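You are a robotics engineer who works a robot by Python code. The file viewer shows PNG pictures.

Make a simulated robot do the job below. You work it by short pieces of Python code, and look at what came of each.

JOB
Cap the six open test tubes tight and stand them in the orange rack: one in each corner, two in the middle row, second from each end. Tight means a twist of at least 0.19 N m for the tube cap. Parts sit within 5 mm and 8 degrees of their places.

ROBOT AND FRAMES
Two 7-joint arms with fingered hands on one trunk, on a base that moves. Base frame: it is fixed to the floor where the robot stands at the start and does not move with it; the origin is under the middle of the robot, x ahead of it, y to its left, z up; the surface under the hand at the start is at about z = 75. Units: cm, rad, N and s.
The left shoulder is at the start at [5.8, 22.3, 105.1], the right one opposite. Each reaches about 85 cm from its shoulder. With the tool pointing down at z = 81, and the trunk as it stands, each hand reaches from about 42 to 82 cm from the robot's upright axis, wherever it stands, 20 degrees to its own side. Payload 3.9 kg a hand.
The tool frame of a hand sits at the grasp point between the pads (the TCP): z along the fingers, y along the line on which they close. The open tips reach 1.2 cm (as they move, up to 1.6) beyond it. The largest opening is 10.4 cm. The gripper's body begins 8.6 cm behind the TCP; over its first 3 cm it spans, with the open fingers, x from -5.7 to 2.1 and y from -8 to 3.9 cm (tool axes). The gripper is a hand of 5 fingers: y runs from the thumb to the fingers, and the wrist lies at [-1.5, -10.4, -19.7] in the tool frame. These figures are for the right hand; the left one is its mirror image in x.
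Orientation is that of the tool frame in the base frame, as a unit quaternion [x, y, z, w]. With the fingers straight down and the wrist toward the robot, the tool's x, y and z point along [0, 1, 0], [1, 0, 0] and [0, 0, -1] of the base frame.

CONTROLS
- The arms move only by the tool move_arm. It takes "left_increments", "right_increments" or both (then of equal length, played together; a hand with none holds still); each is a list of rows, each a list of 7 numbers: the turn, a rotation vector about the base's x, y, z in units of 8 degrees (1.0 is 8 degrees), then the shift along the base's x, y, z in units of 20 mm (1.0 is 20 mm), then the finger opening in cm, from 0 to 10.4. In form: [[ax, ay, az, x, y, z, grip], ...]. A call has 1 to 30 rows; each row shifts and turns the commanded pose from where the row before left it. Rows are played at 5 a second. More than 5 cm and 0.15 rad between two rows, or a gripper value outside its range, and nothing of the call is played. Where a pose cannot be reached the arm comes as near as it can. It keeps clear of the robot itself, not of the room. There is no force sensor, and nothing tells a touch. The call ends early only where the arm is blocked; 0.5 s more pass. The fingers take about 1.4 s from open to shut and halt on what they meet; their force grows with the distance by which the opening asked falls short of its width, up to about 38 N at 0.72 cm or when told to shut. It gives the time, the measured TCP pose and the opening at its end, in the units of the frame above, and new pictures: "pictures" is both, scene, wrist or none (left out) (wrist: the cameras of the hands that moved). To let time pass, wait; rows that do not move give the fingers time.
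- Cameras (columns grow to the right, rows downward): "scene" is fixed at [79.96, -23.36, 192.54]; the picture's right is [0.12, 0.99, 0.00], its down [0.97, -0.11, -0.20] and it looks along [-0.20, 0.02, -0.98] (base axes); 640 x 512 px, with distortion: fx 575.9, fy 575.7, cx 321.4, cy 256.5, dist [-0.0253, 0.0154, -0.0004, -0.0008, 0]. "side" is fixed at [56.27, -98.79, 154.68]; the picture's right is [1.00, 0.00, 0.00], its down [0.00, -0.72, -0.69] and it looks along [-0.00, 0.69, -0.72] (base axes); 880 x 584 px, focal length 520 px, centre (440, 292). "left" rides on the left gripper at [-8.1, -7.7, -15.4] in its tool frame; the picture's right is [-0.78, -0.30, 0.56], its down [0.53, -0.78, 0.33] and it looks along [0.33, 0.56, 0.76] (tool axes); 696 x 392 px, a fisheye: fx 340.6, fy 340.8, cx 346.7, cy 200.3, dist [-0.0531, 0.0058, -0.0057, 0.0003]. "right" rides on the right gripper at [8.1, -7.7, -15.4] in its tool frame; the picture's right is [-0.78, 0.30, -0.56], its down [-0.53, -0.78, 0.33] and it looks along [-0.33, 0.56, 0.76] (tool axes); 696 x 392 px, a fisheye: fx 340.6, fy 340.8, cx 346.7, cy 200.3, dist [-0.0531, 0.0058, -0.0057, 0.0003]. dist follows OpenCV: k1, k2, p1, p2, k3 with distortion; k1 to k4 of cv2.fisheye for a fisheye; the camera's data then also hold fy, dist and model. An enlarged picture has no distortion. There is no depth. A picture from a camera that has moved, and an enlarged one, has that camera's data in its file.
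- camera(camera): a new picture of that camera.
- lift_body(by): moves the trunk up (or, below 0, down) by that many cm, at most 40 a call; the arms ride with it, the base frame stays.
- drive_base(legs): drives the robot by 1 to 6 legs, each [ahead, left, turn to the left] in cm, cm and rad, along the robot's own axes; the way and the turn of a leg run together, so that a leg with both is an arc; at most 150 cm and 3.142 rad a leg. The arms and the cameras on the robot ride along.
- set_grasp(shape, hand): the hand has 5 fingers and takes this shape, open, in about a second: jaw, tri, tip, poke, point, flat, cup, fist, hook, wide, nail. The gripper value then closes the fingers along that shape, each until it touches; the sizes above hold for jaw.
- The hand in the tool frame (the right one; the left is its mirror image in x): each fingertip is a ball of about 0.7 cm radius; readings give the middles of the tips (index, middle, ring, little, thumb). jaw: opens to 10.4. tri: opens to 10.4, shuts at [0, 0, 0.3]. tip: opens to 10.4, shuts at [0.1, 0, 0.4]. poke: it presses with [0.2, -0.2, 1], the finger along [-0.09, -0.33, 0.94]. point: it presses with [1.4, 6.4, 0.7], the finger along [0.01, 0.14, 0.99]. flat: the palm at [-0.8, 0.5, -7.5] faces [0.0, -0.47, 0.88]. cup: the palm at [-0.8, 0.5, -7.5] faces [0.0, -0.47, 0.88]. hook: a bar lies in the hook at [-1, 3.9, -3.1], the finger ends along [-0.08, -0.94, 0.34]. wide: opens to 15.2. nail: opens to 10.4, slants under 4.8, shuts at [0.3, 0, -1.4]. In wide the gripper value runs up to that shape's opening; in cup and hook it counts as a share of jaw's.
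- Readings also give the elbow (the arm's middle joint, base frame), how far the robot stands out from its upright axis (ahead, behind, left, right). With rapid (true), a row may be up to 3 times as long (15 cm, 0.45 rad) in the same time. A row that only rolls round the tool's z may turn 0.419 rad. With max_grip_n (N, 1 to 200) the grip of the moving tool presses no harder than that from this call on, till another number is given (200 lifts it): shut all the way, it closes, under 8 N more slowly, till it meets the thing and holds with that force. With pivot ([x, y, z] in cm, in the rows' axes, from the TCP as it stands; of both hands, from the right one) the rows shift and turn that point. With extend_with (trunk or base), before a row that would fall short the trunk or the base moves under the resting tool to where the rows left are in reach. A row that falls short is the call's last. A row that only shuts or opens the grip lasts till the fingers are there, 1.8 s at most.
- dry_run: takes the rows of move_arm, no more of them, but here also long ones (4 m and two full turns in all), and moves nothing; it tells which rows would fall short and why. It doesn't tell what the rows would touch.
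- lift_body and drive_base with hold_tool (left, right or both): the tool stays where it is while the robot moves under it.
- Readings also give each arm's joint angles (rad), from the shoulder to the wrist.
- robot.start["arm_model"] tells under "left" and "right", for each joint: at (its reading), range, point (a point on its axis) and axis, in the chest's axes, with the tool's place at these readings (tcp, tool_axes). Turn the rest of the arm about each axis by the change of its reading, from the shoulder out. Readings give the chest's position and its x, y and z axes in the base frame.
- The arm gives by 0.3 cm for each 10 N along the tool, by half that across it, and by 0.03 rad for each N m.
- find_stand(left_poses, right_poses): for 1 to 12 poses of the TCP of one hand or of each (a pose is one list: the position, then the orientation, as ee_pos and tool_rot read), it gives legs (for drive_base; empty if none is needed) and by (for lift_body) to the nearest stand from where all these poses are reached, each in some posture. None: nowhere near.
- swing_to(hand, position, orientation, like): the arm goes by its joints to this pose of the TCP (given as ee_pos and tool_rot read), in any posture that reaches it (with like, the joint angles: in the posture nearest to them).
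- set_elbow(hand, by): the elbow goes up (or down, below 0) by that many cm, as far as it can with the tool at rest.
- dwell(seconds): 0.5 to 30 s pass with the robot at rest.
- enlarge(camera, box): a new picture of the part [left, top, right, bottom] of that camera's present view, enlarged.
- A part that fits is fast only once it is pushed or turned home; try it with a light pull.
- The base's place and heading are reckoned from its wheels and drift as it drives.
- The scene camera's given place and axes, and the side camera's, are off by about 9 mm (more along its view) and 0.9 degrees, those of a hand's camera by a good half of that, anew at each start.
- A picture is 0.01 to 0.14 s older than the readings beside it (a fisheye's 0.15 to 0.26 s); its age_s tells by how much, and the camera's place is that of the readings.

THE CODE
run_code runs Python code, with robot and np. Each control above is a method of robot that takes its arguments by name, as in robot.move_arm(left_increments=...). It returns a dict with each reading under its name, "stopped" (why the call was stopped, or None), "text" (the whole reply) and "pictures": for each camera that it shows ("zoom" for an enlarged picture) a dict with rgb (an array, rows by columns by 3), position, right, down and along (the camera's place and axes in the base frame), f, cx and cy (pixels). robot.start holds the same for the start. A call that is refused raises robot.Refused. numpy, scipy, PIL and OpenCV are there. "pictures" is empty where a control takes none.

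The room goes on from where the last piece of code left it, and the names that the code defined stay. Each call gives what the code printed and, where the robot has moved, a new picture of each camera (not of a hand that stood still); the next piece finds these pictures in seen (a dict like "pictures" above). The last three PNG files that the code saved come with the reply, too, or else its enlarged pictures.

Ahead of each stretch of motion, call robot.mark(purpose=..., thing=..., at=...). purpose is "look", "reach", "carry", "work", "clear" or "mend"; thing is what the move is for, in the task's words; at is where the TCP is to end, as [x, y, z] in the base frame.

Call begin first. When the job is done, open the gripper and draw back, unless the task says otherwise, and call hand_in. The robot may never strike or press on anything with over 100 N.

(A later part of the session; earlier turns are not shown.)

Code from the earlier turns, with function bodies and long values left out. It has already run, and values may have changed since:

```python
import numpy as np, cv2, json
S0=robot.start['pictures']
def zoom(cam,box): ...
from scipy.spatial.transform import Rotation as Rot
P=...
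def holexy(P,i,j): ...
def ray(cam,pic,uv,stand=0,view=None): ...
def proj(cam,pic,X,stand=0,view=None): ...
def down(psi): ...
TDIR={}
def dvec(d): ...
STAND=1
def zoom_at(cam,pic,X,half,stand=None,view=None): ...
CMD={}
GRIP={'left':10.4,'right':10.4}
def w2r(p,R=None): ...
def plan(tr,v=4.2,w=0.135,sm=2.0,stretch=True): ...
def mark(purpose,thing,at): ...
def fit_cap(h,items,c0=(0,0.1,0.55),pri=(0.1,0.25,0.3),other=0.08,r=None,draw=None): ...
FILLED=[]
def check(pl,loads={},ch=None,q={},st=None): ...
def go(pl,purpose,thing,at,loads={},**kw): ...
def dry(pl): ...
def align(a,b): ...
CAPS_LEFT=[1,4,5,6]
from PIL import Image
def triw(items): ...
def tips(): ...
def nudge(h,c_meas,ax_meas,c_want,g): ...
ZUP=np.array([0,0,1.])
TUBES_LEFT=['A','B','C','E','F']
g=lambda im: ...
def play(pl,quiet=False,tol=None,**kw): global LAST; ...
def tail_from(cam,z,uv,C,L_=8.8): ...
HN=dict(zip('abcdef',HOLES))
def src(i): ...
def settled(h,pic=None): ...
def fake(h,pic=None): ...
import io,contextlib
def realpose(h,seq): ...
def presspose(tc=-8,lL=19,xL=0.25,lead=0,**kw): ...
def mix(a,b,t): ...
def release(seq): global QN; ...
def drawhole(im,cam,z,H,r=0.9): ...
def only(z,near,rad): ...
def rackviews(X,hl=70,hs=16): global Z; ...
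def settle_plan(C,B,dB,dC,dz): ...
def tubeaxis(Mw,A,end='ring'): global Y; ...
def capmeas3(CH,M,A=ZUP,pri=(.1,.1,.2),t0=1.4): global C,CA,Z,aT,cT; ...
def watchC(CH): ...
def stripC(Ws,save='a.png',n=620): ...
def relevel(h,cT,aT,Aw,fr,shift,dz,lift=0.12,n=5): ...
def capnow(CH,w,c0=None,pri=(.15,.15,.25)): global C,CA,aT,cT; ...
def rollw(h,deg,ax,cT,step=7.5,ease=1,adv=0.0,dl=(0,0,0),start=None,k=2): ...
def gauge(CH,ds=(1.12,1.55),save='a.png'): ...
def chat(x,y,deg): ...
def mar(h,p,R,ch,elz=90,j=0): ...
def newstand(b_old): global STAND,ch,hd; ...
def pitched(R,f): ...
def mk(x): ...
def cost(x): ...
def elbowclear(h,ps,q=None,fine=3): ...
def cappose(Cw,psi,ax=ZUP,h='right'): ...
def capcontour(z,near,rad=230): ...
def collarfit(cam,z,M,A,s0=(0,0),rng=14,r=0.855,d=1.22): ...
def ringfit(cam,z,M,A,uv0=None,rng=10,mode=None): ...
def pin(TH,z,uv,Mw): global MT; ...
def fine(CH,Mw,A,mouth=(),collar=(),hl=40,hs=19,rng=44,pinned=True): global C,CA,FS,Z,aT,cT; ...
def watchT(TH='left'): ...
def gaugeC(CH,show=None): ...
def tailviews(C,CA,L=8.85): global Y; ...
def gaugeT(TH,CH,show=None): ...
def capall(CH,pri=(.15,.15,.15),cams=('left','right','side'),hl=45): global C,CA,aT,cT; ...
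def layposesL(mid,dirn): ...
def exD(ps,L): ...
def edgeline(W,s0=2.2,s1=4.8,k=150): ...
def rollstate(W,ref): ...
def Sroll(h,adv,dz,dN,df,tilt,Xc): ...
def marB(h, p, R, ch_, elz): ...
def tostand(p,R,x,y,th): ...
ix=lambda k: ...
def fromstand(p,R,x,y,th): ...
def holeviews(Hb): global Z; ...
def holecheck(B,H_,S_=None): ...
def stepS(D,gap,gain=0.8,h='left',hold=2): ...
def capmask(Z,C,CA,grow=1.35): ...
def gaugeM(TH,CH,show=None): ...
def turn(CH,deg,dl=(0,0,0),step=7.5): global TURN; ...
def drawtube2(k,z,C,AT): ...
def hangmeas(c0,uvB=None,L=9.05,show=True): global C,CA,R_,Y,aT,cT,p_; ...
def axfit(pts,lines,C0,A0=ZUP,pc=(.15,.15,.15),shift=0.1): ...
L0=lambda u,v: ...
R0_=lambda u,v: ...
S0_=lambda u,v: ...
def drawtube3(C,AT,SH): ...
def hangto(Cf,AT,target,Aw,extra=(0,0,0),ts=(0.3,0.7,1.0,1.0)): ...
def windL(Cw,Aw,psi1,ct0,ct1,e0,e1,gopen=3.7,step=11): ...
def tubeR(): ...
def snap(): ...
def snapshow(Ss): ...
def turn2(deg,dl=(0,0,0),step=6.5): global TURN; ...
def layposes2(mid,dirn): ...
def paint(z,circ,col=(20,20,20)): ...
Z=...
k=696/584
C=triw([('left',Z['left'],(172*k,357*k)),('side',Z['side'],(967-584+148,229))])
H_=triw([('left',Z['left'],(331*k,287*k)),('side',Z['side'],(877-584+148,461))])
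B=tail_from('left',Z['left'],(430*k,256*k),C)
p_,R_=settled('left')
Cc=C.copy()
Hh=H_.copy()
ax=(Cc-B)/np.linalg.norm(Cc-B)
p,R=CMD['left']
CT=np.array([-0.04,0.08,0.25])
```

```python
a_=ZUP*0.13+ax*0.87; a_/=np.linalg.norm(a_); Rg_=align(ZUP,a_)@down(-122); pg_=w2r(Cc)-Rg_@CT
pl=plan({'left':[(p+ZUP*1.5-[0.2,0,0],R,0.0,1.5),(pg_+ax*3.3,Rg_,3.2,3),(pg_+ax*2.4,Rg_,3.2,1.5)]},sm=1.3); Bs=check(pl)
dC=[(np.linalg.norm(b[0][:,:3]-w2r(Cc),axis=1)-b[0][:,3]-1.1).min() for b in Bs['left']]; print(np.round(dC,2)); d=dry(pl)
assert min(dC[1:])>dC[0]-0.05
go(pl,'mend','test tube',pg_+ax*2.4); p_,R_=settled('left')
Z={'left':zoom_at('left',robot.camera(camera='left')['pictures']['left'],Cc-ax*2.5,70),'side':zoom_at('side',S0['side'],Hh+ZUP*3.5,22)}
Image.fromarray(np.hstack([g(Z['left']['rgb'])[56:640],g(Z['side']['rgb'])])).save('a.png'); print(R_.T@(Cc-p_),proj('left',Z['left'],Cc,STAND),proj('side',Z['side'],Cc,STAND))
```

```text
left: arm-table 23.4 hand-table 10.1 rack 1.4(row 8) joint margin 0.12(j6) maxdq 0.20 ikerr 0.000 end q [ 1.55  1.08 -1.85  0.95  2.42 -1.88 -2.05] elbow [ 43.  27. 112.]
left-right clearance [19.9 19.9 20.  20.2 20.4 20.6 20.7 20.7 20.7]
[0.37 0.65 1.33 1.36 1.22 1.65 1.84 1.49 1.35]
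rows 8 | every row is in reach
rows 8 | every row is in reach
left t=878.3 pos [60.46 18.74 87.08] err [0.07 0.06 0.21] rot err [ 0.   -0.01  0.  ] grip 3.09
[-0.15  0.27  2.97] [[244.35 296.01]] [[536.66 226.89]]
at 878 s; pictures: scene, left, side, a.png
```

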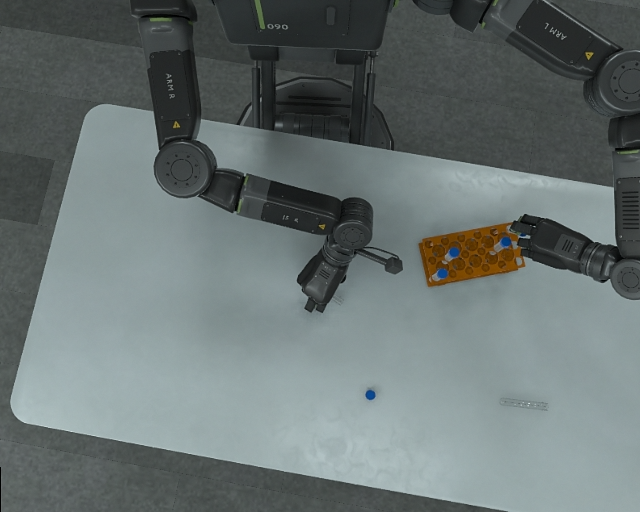

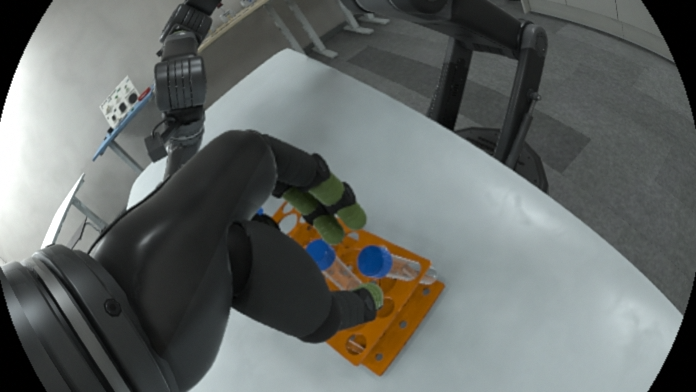

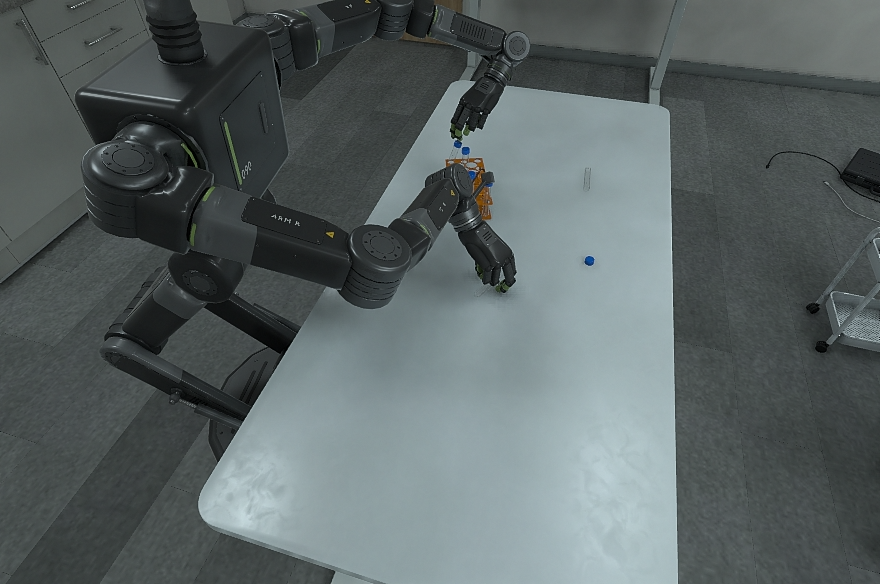

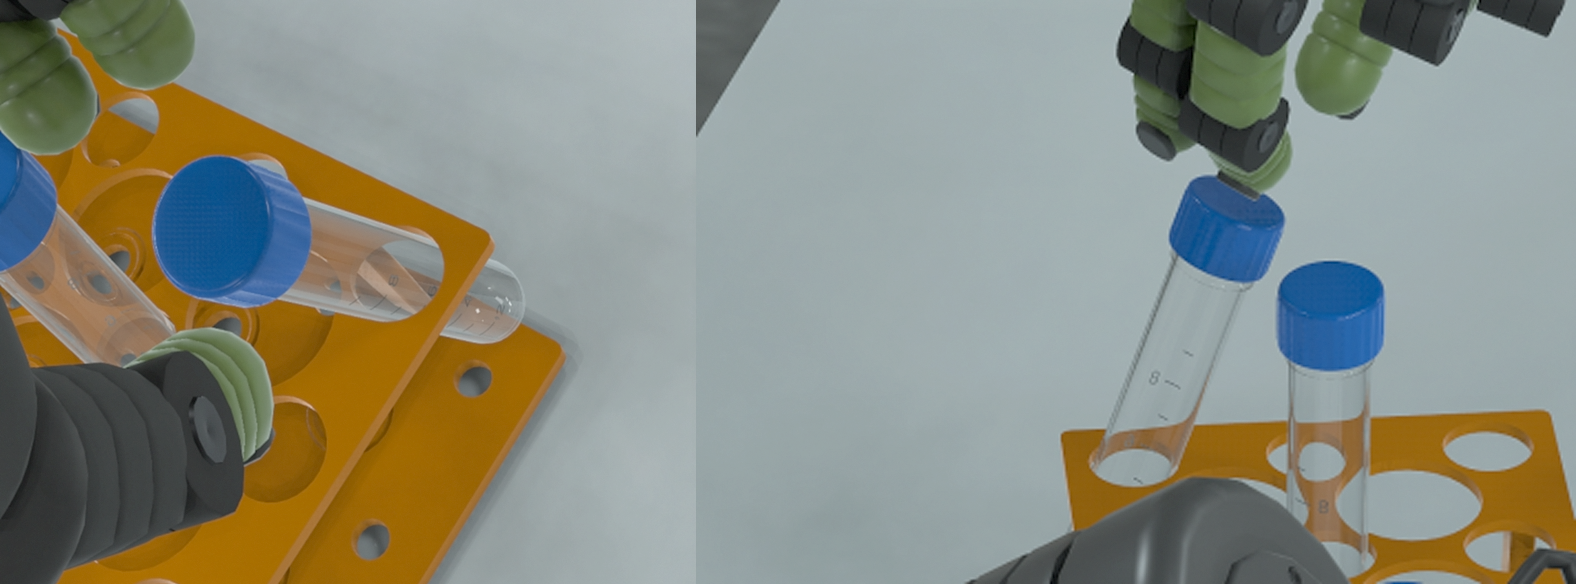

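```python
c,a,ims=fit_cap('left',[('left',only(Z['left'],(233,287),105)),('side',only(Z['side'],(531,229),66))],c0=(-0.1,0.25,2.8),pri=(.3,.3,.3),r=fake('left'),other=0.1)
Image.fromarray(np.hstack([g(i) for i in ims])).save('b.png')
wp=nudge('left',c,np.array([0,0,1.]),CT,2.8); print(wp[0]-CMD['left'][0]); assert abs(c[2]-2.7)<0.5 and np.linalg.norm(c[:2])<0.8
pl=plan({'left':[(wp[0]+ax*1.2,wp[1],3.0,2),wp+(2,)]},sm=1.2); mark('mend','test tube',wp[0]); play(pl); tips()
z=zoom('left',[305,205,405,305]); c,a,ims=fit_cap('left',[('left',only(z,(345,380),190))],c0=CT,pri=(.3,.3,.1),r=fake('left')); zs=zoom_at('side',S0['side'],Cc,14)
Image.fromarray(np.hstack([g(z['rgb'])[150:550],g(ims[0]),g(zs['rgb'])[92:492,200:680]])).save('a.png')
```

```text
cap centre [0.03 0.53 3.05] +- [0.02 0.02 0.04] tilt deg (x,y) [ 2.8 -1.4] +- [0.6 0.7] shifts [-0.    0.   -0.12 -0.21] cost 7.5
[-0.96 -0.71 -2.58]
left t=880.0 pos [59.37 18.   84.43] err [-0.06  0.03  0.14] rot err [ 0.   -0.01  0.  ] grip 3.06
left w 3.06 [[-0.92, 2.04, 0.43], [0.83, 2.11, 0.38], [0.04, -2.34, 0.29]]
right w 3.20 [[0.9, 2.14, 0.45], [-0.72, 2.28, 0.37], [-0.04, -2.3, 0.26]]
cap centre [0.02 0.03 0.06] +- [0.01 0.01 0.02] tilt deg (x,y) [ 2.6 -1.6] +- [0.6 0.5] shifts [-0. -0.] cost 11.7
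at 880 s; pictures: scene, left, side, b.png, a.png
```

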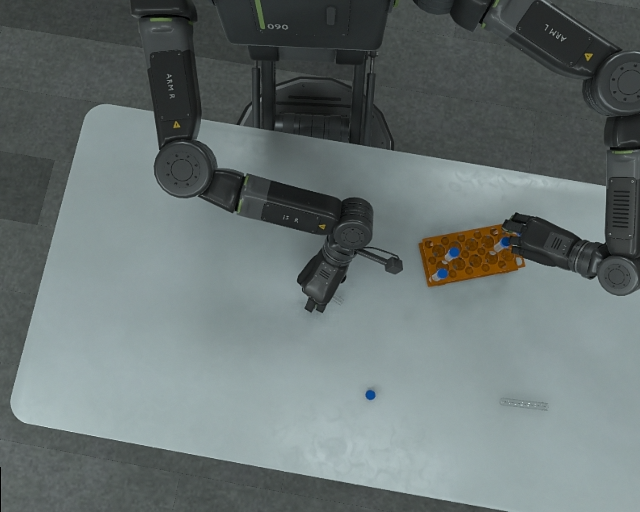

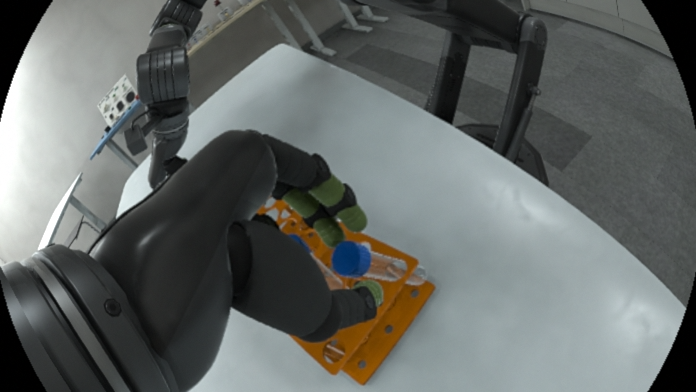

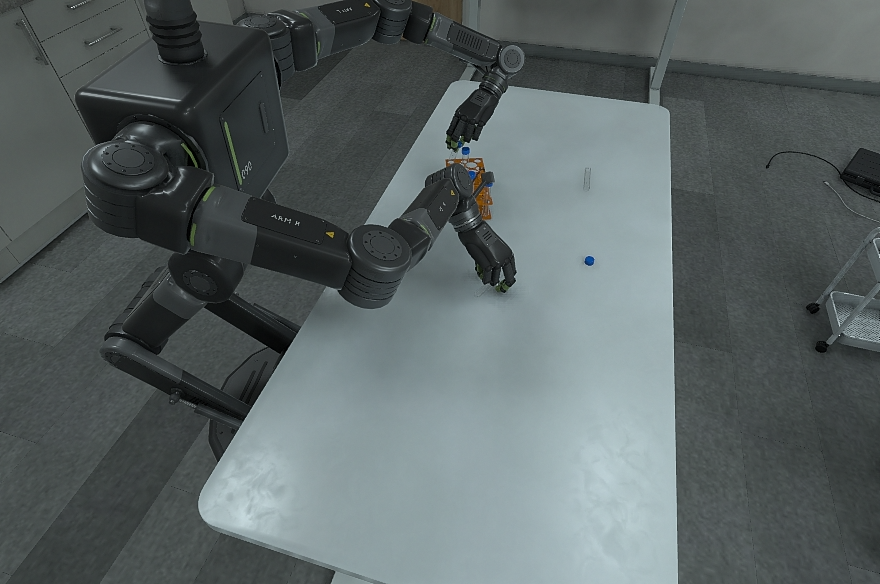

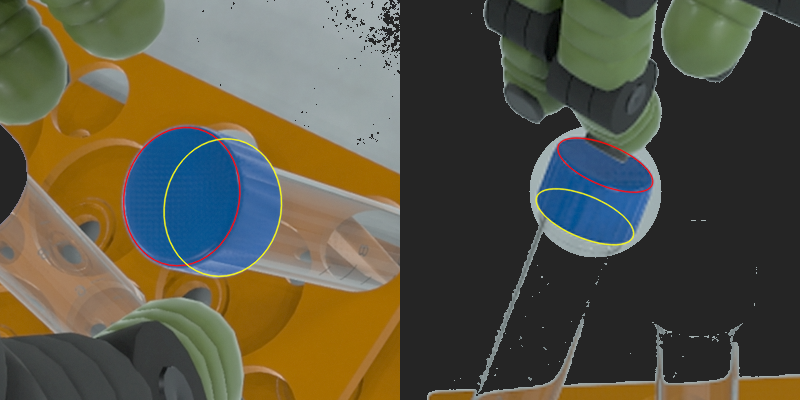

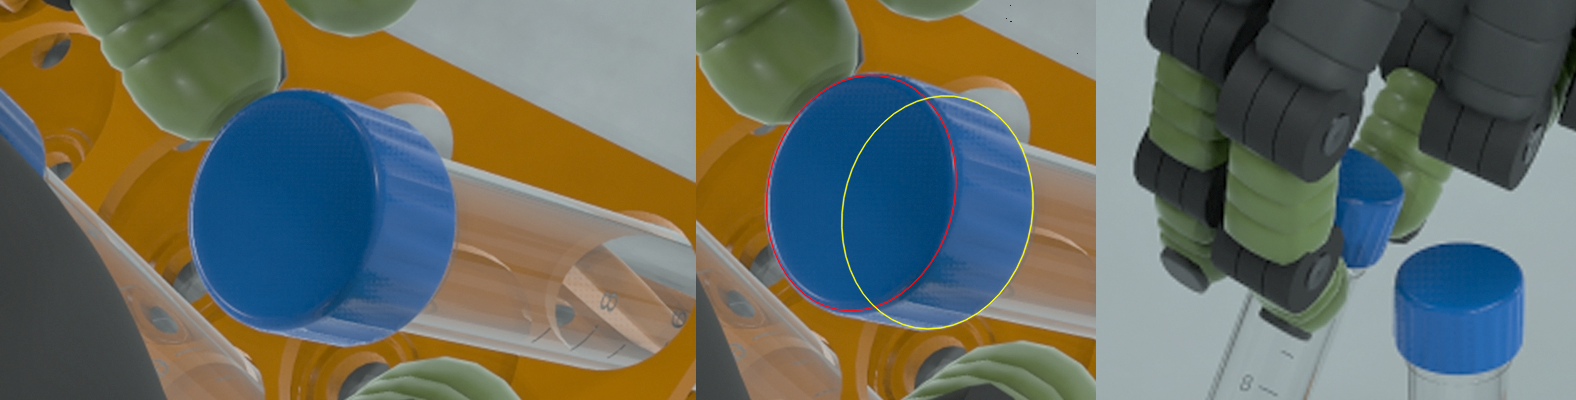

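```python
p,R=CMD['left']; q=p+R@[0.08,-0.02,-0.2]; mark('mend','test tube',q); play({'left':[(p,R,GRIP['left']),(q,R,2.6),(q,R,2.4),(q,R,0.0)]},max_grip_n=8); tips()
p_,R_=settled('left'); z=zoom('left',[305,205,405,305]); c,a,ims=fit_cap('left',[('left',only(z,(335,380),175))],c0=CT,pri=(.2,.2,.1),r=fake('left')); C=p_+R_@c
axn=(C-Hh)/np.linalg.norm(C-Hh); print(C,axn,R_@a); Image.fromarray(np.hstack([g(z['rgb'])[150:550],g(ims[0])])).save('b.png'); rackviews(Hh)
```

```text
left t=881.7 pos [59.68 18.03 84.65] err [0.12 0.07 0.19] rot err [ 0.   -0.01  0.  ] grip 1.33
left w 1.33 [[-0.88, 1.28, 0.51], [0.89, 1.42, 0.46], [0.05, -1.6, 0.29]]
right w 3.26 [[0.9, 2.14, 0.45], [-0.72, 2.28, 0.37], [-0.03, -2.34, 0.2]]
cap centre [-0.01  0.13  0.24] +- [0.01 0.01 0.02] tilt deg (x,y) [ 1.1 -3.5] +- [1.1 1.2] shifts [-0. -0.] cost 6.0
[59.59 17.99 84.54] [0.33 0.1  0.94] [0.32 0.15 0.93]
at 882 s; pictures: scene, left, side, b.png, a.png
```

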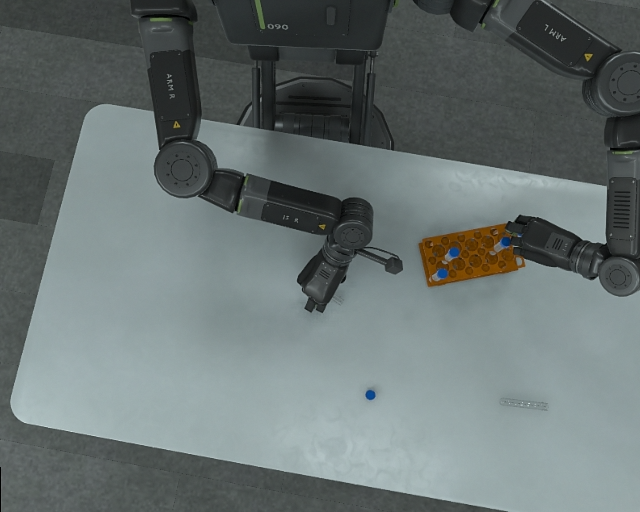

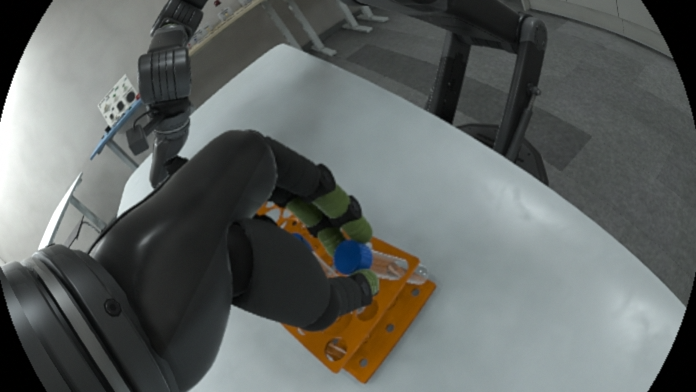

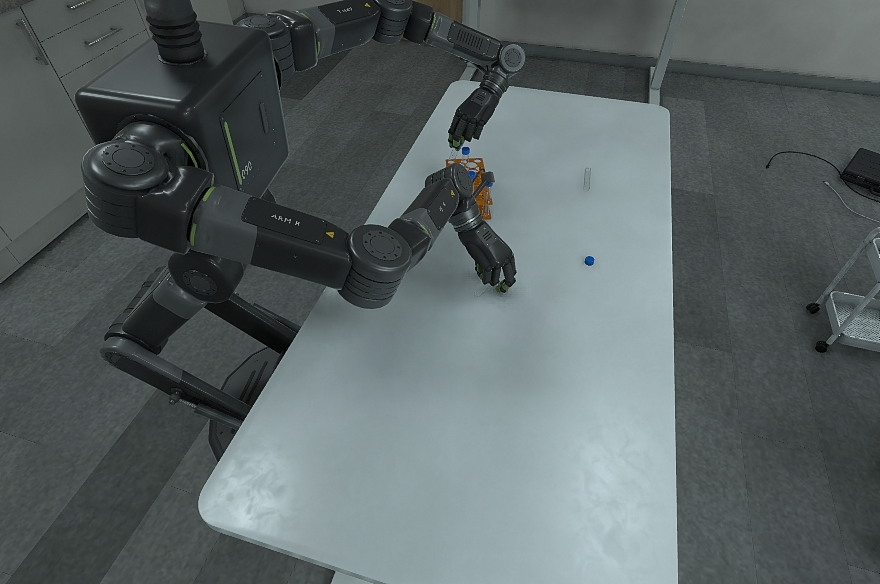

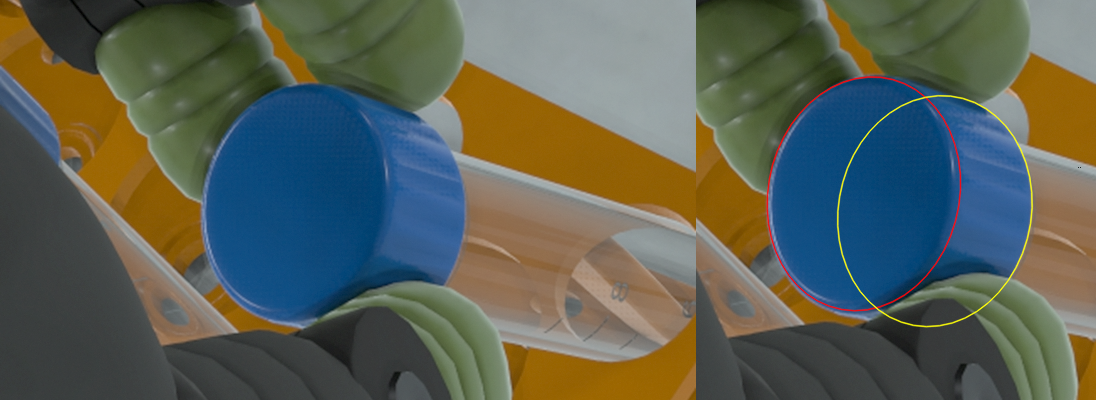

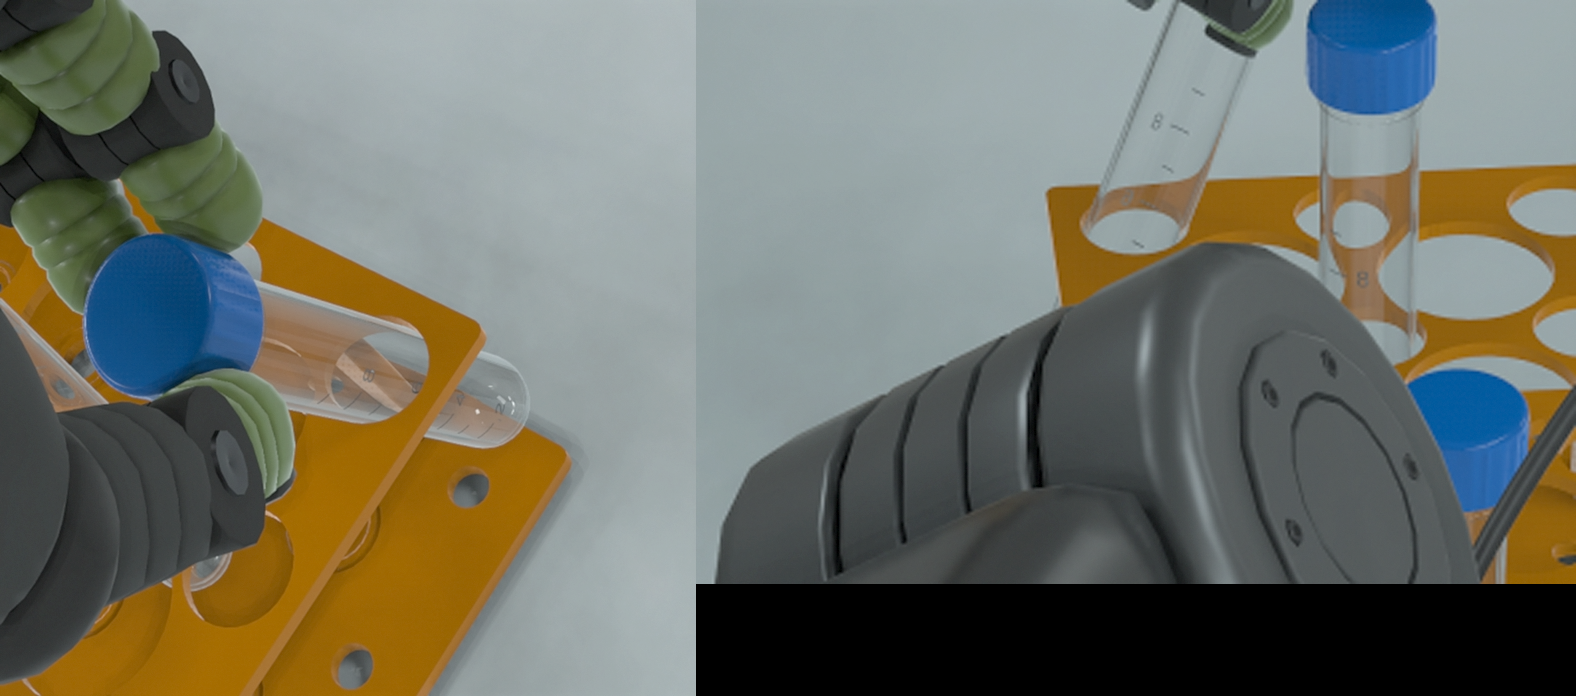

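```python
axn=np.array([0.325,0.115,0.94]); axn/=np.linalg.norm(axn)
p,R=CMD['left']; Cc_=p+R@c; Lc=np.linalg.norm(C-Hh); Hr=Cc_-axn*Lc; rv=Rot.from_matrix(align(axn,ZUP)).as_rotvec(); o=[(p,R,0.0)]
for lift,t in((0.35,0),(0.7,0.1),(0.9,0.3),(0.95,0.55),(0.95,0.8),(0.95,0.95),(0.95,1)):
    Q=Rot.from_rotvec(rv*t).as_matrix(); o.append((Hr+Q@(p+axn*lift-Hr)+np.array([-0.04,-0.03,0])*t,Q@R,0.0))
pl={'left':o}; Bs=check(pl); go(pl,'mend','test tube',o[-1][0]); tips(); rackviews(Hh)
```

```text
left: arm-table 20.9 hand-table 8.0 rack 0.9(row 0) joint margin 0.20(j6) maxdq 0.14 ikerr 0.000 end q [ 1.71  1.38 -1.91  1.53  2.2  -1.47 -1.95] elbow [ 35.  32. 114.]
left-right clearance [20.  20.  19.9 19.6 19.3 19.1 18.9 18.9]
rows 7 | every row is in reach
left t=883.7 pos [57.86 17.34 85.98] err [0.05 0.01 0.21] rot err [-0.01 -0.   -0.  ] grip 1.18
left w 1.18 [[-0.75, 1.31, 0.46], [0.9, 1.38, 0.47], [-0.03, -1.49, 0.35]]
right w 3.15 [[0.9, 2.14, 0.45], [-0.72, 2.28, 0.37], [0.0, -2.35, 0.3]]
at 884 s; pictures: scene, left, side, a.png
```

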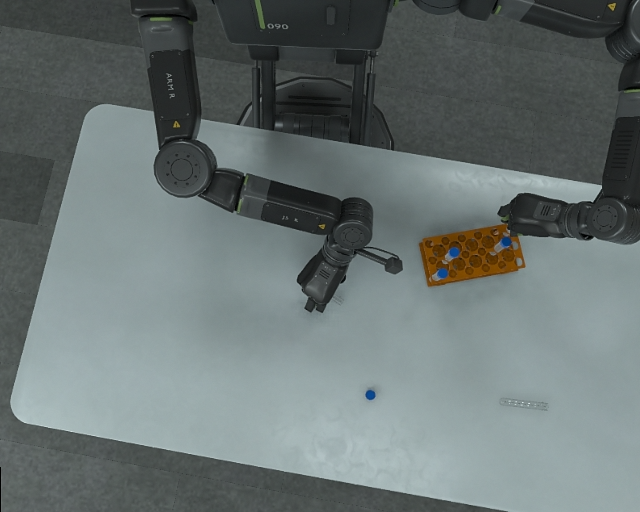

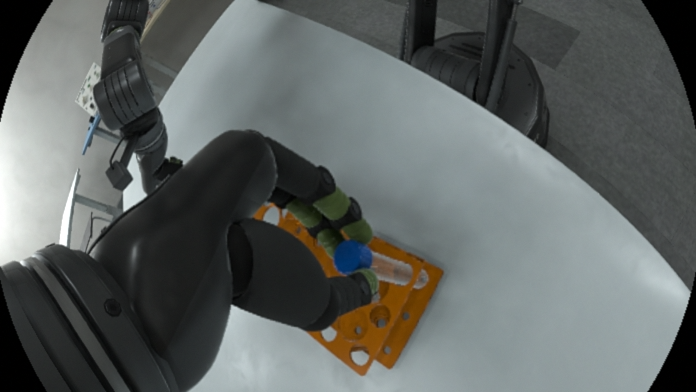

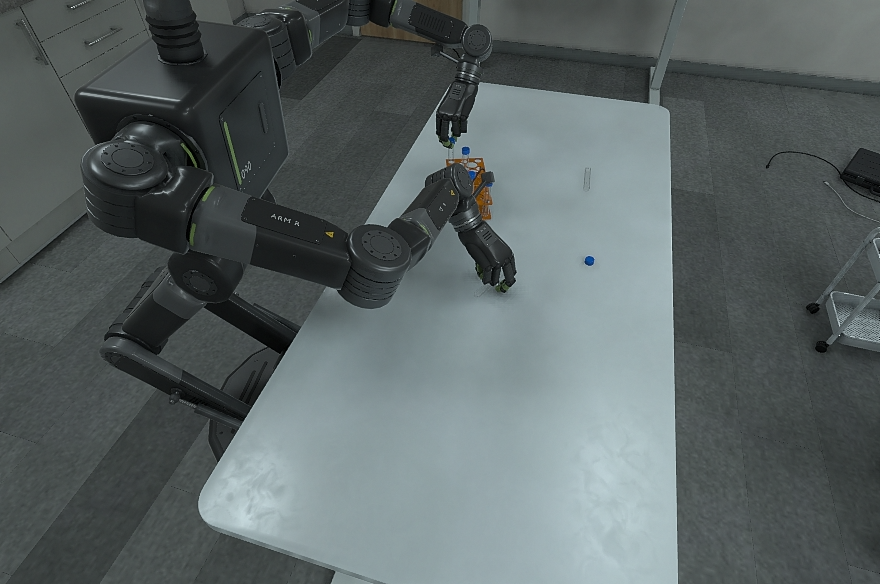

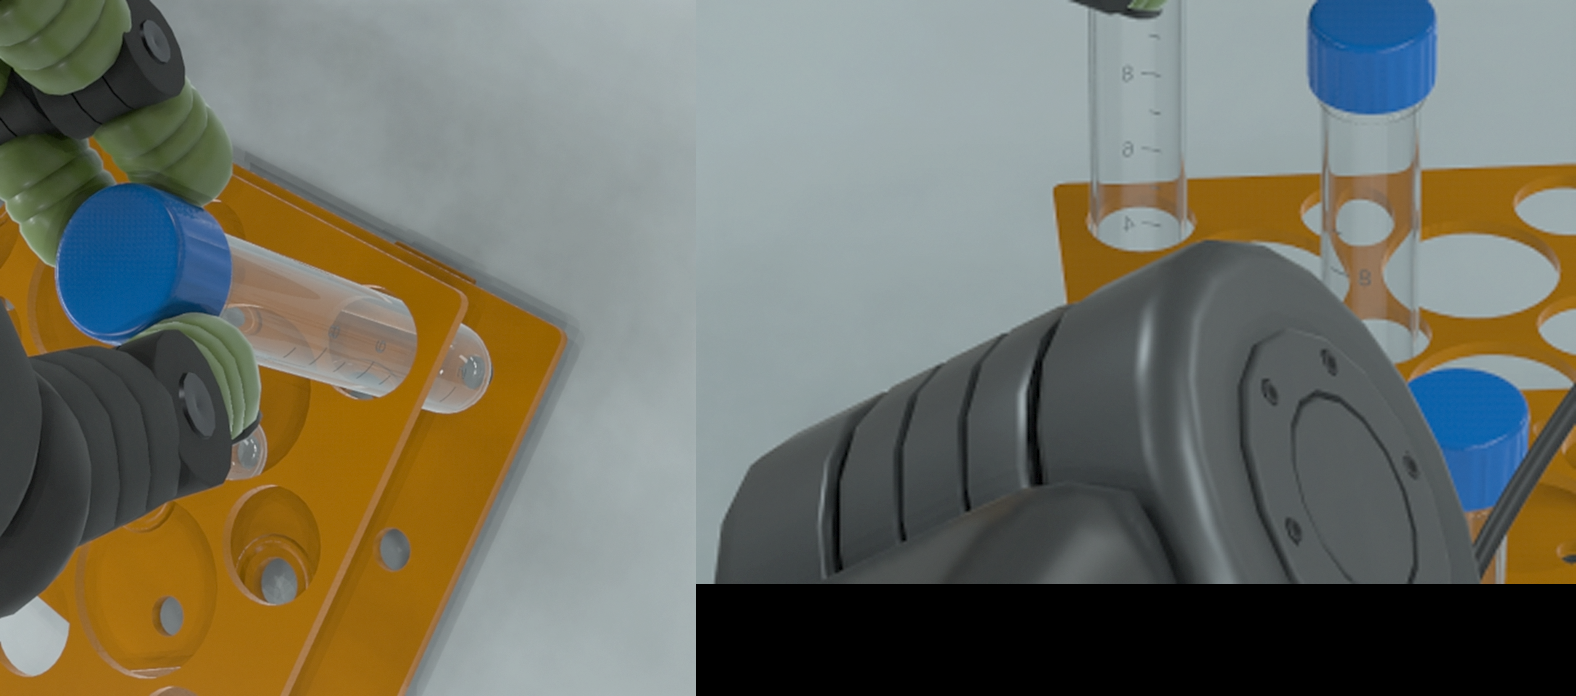

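```python
p_,R_=settled('left'); z=zoom('left',[305,205,405,305]); c,a,ims=fit_cap('left',[('left',only(z,(335,380),175))],c0=c,pri=(.1,.1,.1),r=fake('left')); C=p_+R_@c
H_=triw([('left',Z['left'],(371,342)),('side',Z['side'],(1141-696,222))]); B=tail_from('left',Z['left'],(446,368),C)
o,d=ray('left',Z['left'],(476,372),STAND); S_=o+d*(H_[2]-4.28-o[2])/d[2]; print('C',C,'S',S_,'B-S',B-S_,'B-H',B-H_,'S-H',S_-H_,'C-H',C-H_)
holecheck(B,H_,S_)
```

```text
cap centre [0.01 0.14 0.26] +- [0.01 0.01 0.02] tilt deg (x,y) [-1.3 -3.1] +- [1.1 1.4] shifts [ 0. -0.] cost 8.0
tri [58.   17.56 79.78] resid [0.08, 0.08]
C [57.98 17.24 85.7 ] S [58.16 17.5  75.5 ] B-S [0.03 0.09 1.41] B-H [ 0.19  0.02 -2.87] S-H [ 0.16 -0.06 -4.28] C-H [-0.02 -0.33  5.92]
at 884 s; pictures: a.png
```

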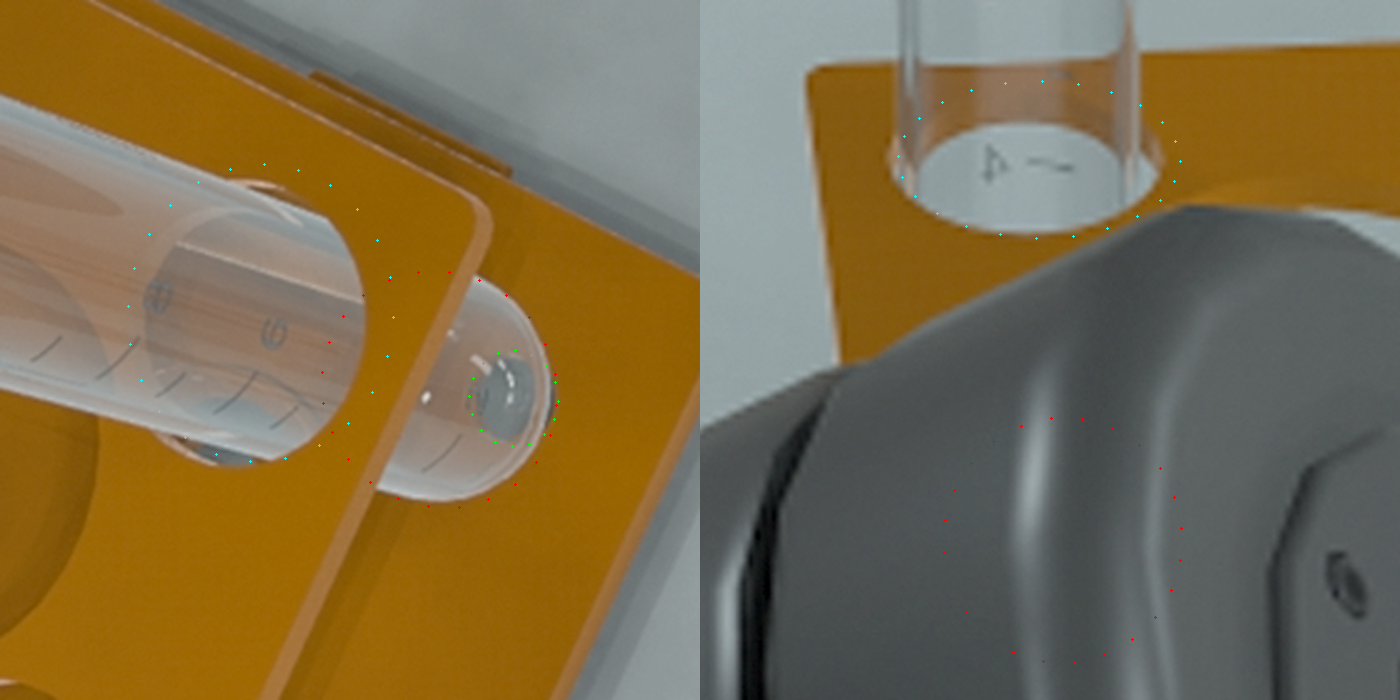

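```python
pl=settle_plan(C,B,np.array([-0.02,-0.06,0]),np.array([0.1,0.17,0]),0.72); go(pl,'carry','test tube',pl['left'][-1][0]); tips()
rackviews(Hh); zs=zoom_at('side',S0['side'],Hh+[1.8,-1.5,4.0],18); Image.fromarray(g(zs['rgb'])).save('b.png')
p_,R_=settled('left'); z=zoom('left',[305,205,405,305]); c,a,ims=fit_cap('left',[('left',only(z,(335,380),175))],c0=c,pri=(.1,.1,.1),r=fake('left')); C=p_+R_@c; print(C)
```

```text
rows 5 | every row is in reach
left t=885.0 pos [57.96 17.53 85.3 ] err [0.04 0.03 0.25] rot err [ 0. -0. -0.] grip 1.18
left w 1.18 [[-0.75, 1.31, 0.46], [0.9, 1.38, 0.47], [-0.03, -1.49, 0.35]]
right w 3.13 [[0.9, 2.14, 0.45], [-0.72, 2.28, 0.37], [0.0, -2.35, 0.3]]
cap centre [0.01 0.14 0.26] +- [0.01 0.01 0.02] tilt deg (x,y) [-1.4 -3.2] +- [1.2 1.5] shifts [ 0. -0.] cost 7.3
[57.91 17.46 85.07]
at 885 s; pictures: scene, left, side, a.png, b.png
```

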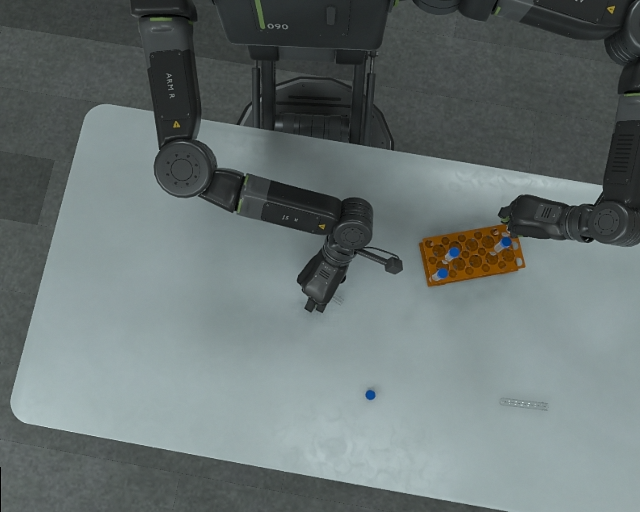

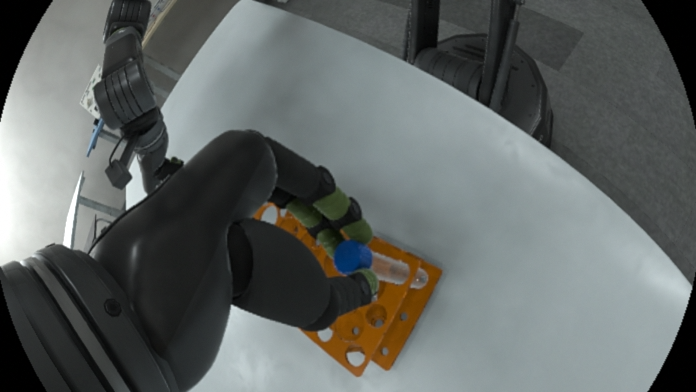

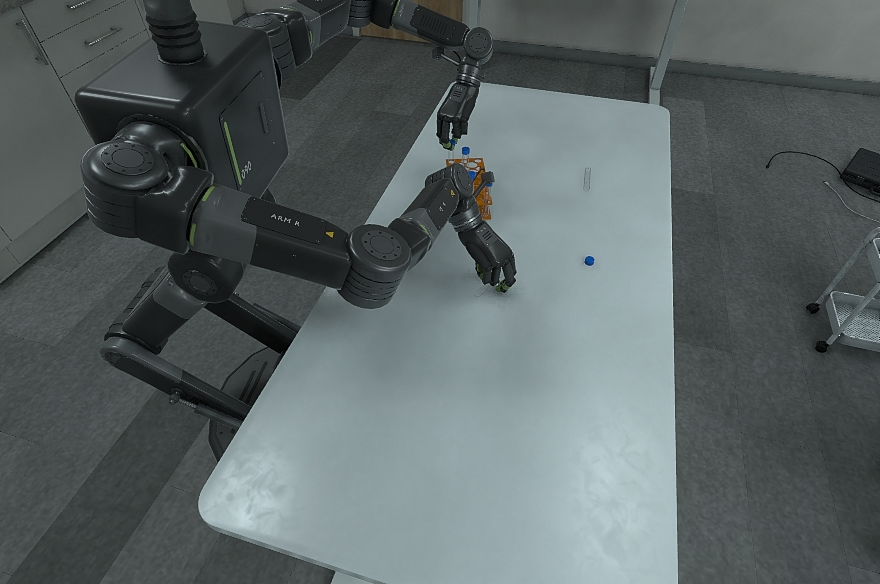

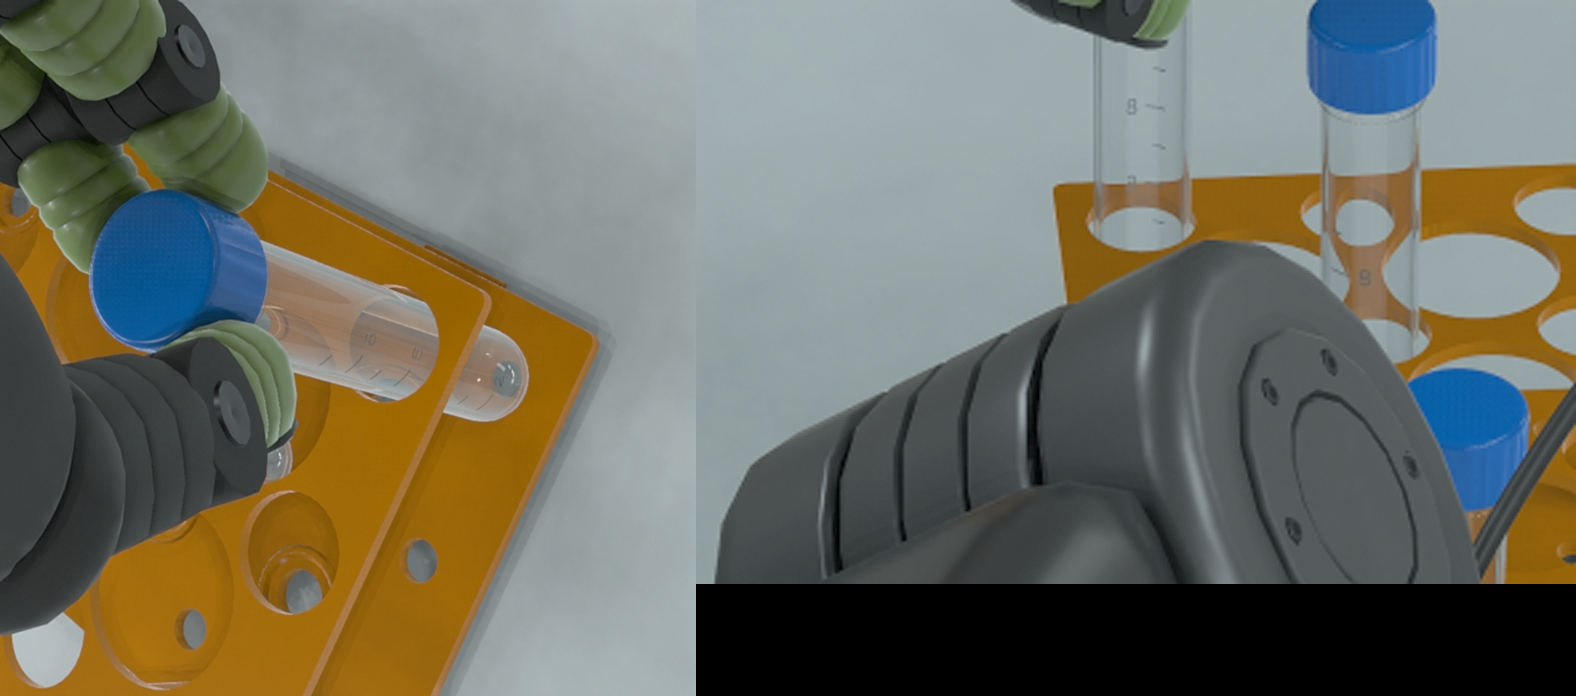

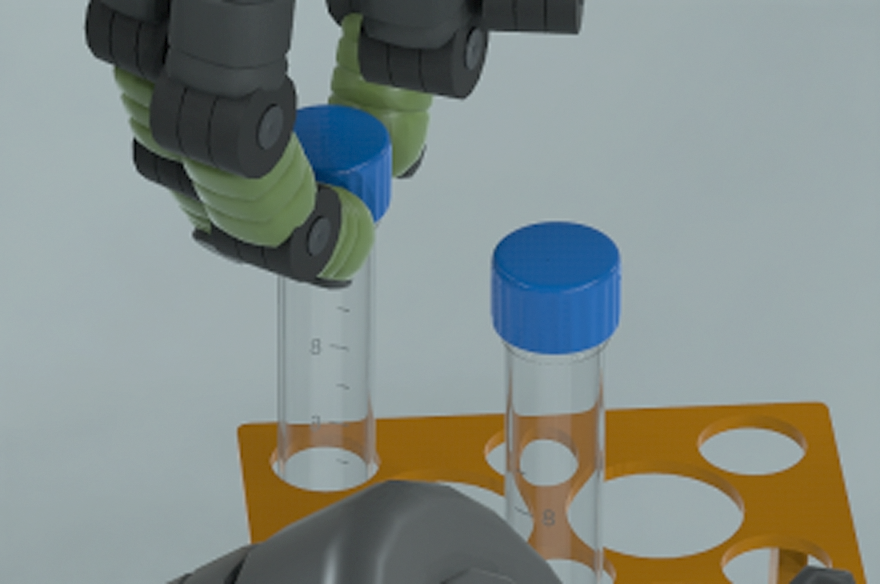

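```python
p,R=CMD['left']; q=p+[0.02,0.0,-0.12]; pr_,Rr_=CMD['right']; qr=pr_+[0,0,-0.1]
pl=plan({'left':[(q,R,0.0,1.5),(q,R,0.0,1),(q,R,3.2,3),(q+ZUP*0.3,R,3.4,1),(q+ZUP*4,R,3.4,2.5)]},sm=1.2); n=len(pl['left'])
pl['right']=[(pr_,Rr_,GRIP['right']),(qr,Rr_,GRIP['right']),(qr,Rr_,GRIP['right'])]+[(qr,Rr_,GRIP['right'])]*(n-3)
go(pl,'clear','test tube',q+ZUP*4); tips()
FILLED.append(ix('e')); print(FILLED,TUBES_LEFT,CAPS_LEFT,settled('right')[0])
rackviews(Hh+ZUP*1.5,hl=80,hs=26)
zr=zoom_at('right',robot.camera(camera='right')['pictures']['right'],settled('right')[0]+dvec(TDIR['B'])*1.5,60); Image.fromarray(g(zr['rgb'])).save('b.png')
```

```text
rows 11 | every row is in reach
left t=888.8 pos [58.11 17.56 89.25] err [0.17 0.06 0.32] rot err [ 0. -0. -0.] grip 3.07
right t=888.8 pos [ 66.14 -21.43  76.3 ] err [-0.01  0.12  0.1 ] rot err [0.   0.   0.01] grip 3.10
left w 3.07 [[-0.92, 2.4, 0.4], [0.84, 2.37, 0.36], [0.1, -2.46, 0.19]]
right w 3.10 [[0.9, 2.14, 0.45], [-0.72, 2.28, 0.37], [0.0, -2.35, 0.3]]
[1, 2, 3, 4] ['B', 'F'] [5] [ 66.32 -21.58  76.31]
at 889 s; pictures: scene, left, side, a.png, b.png
```

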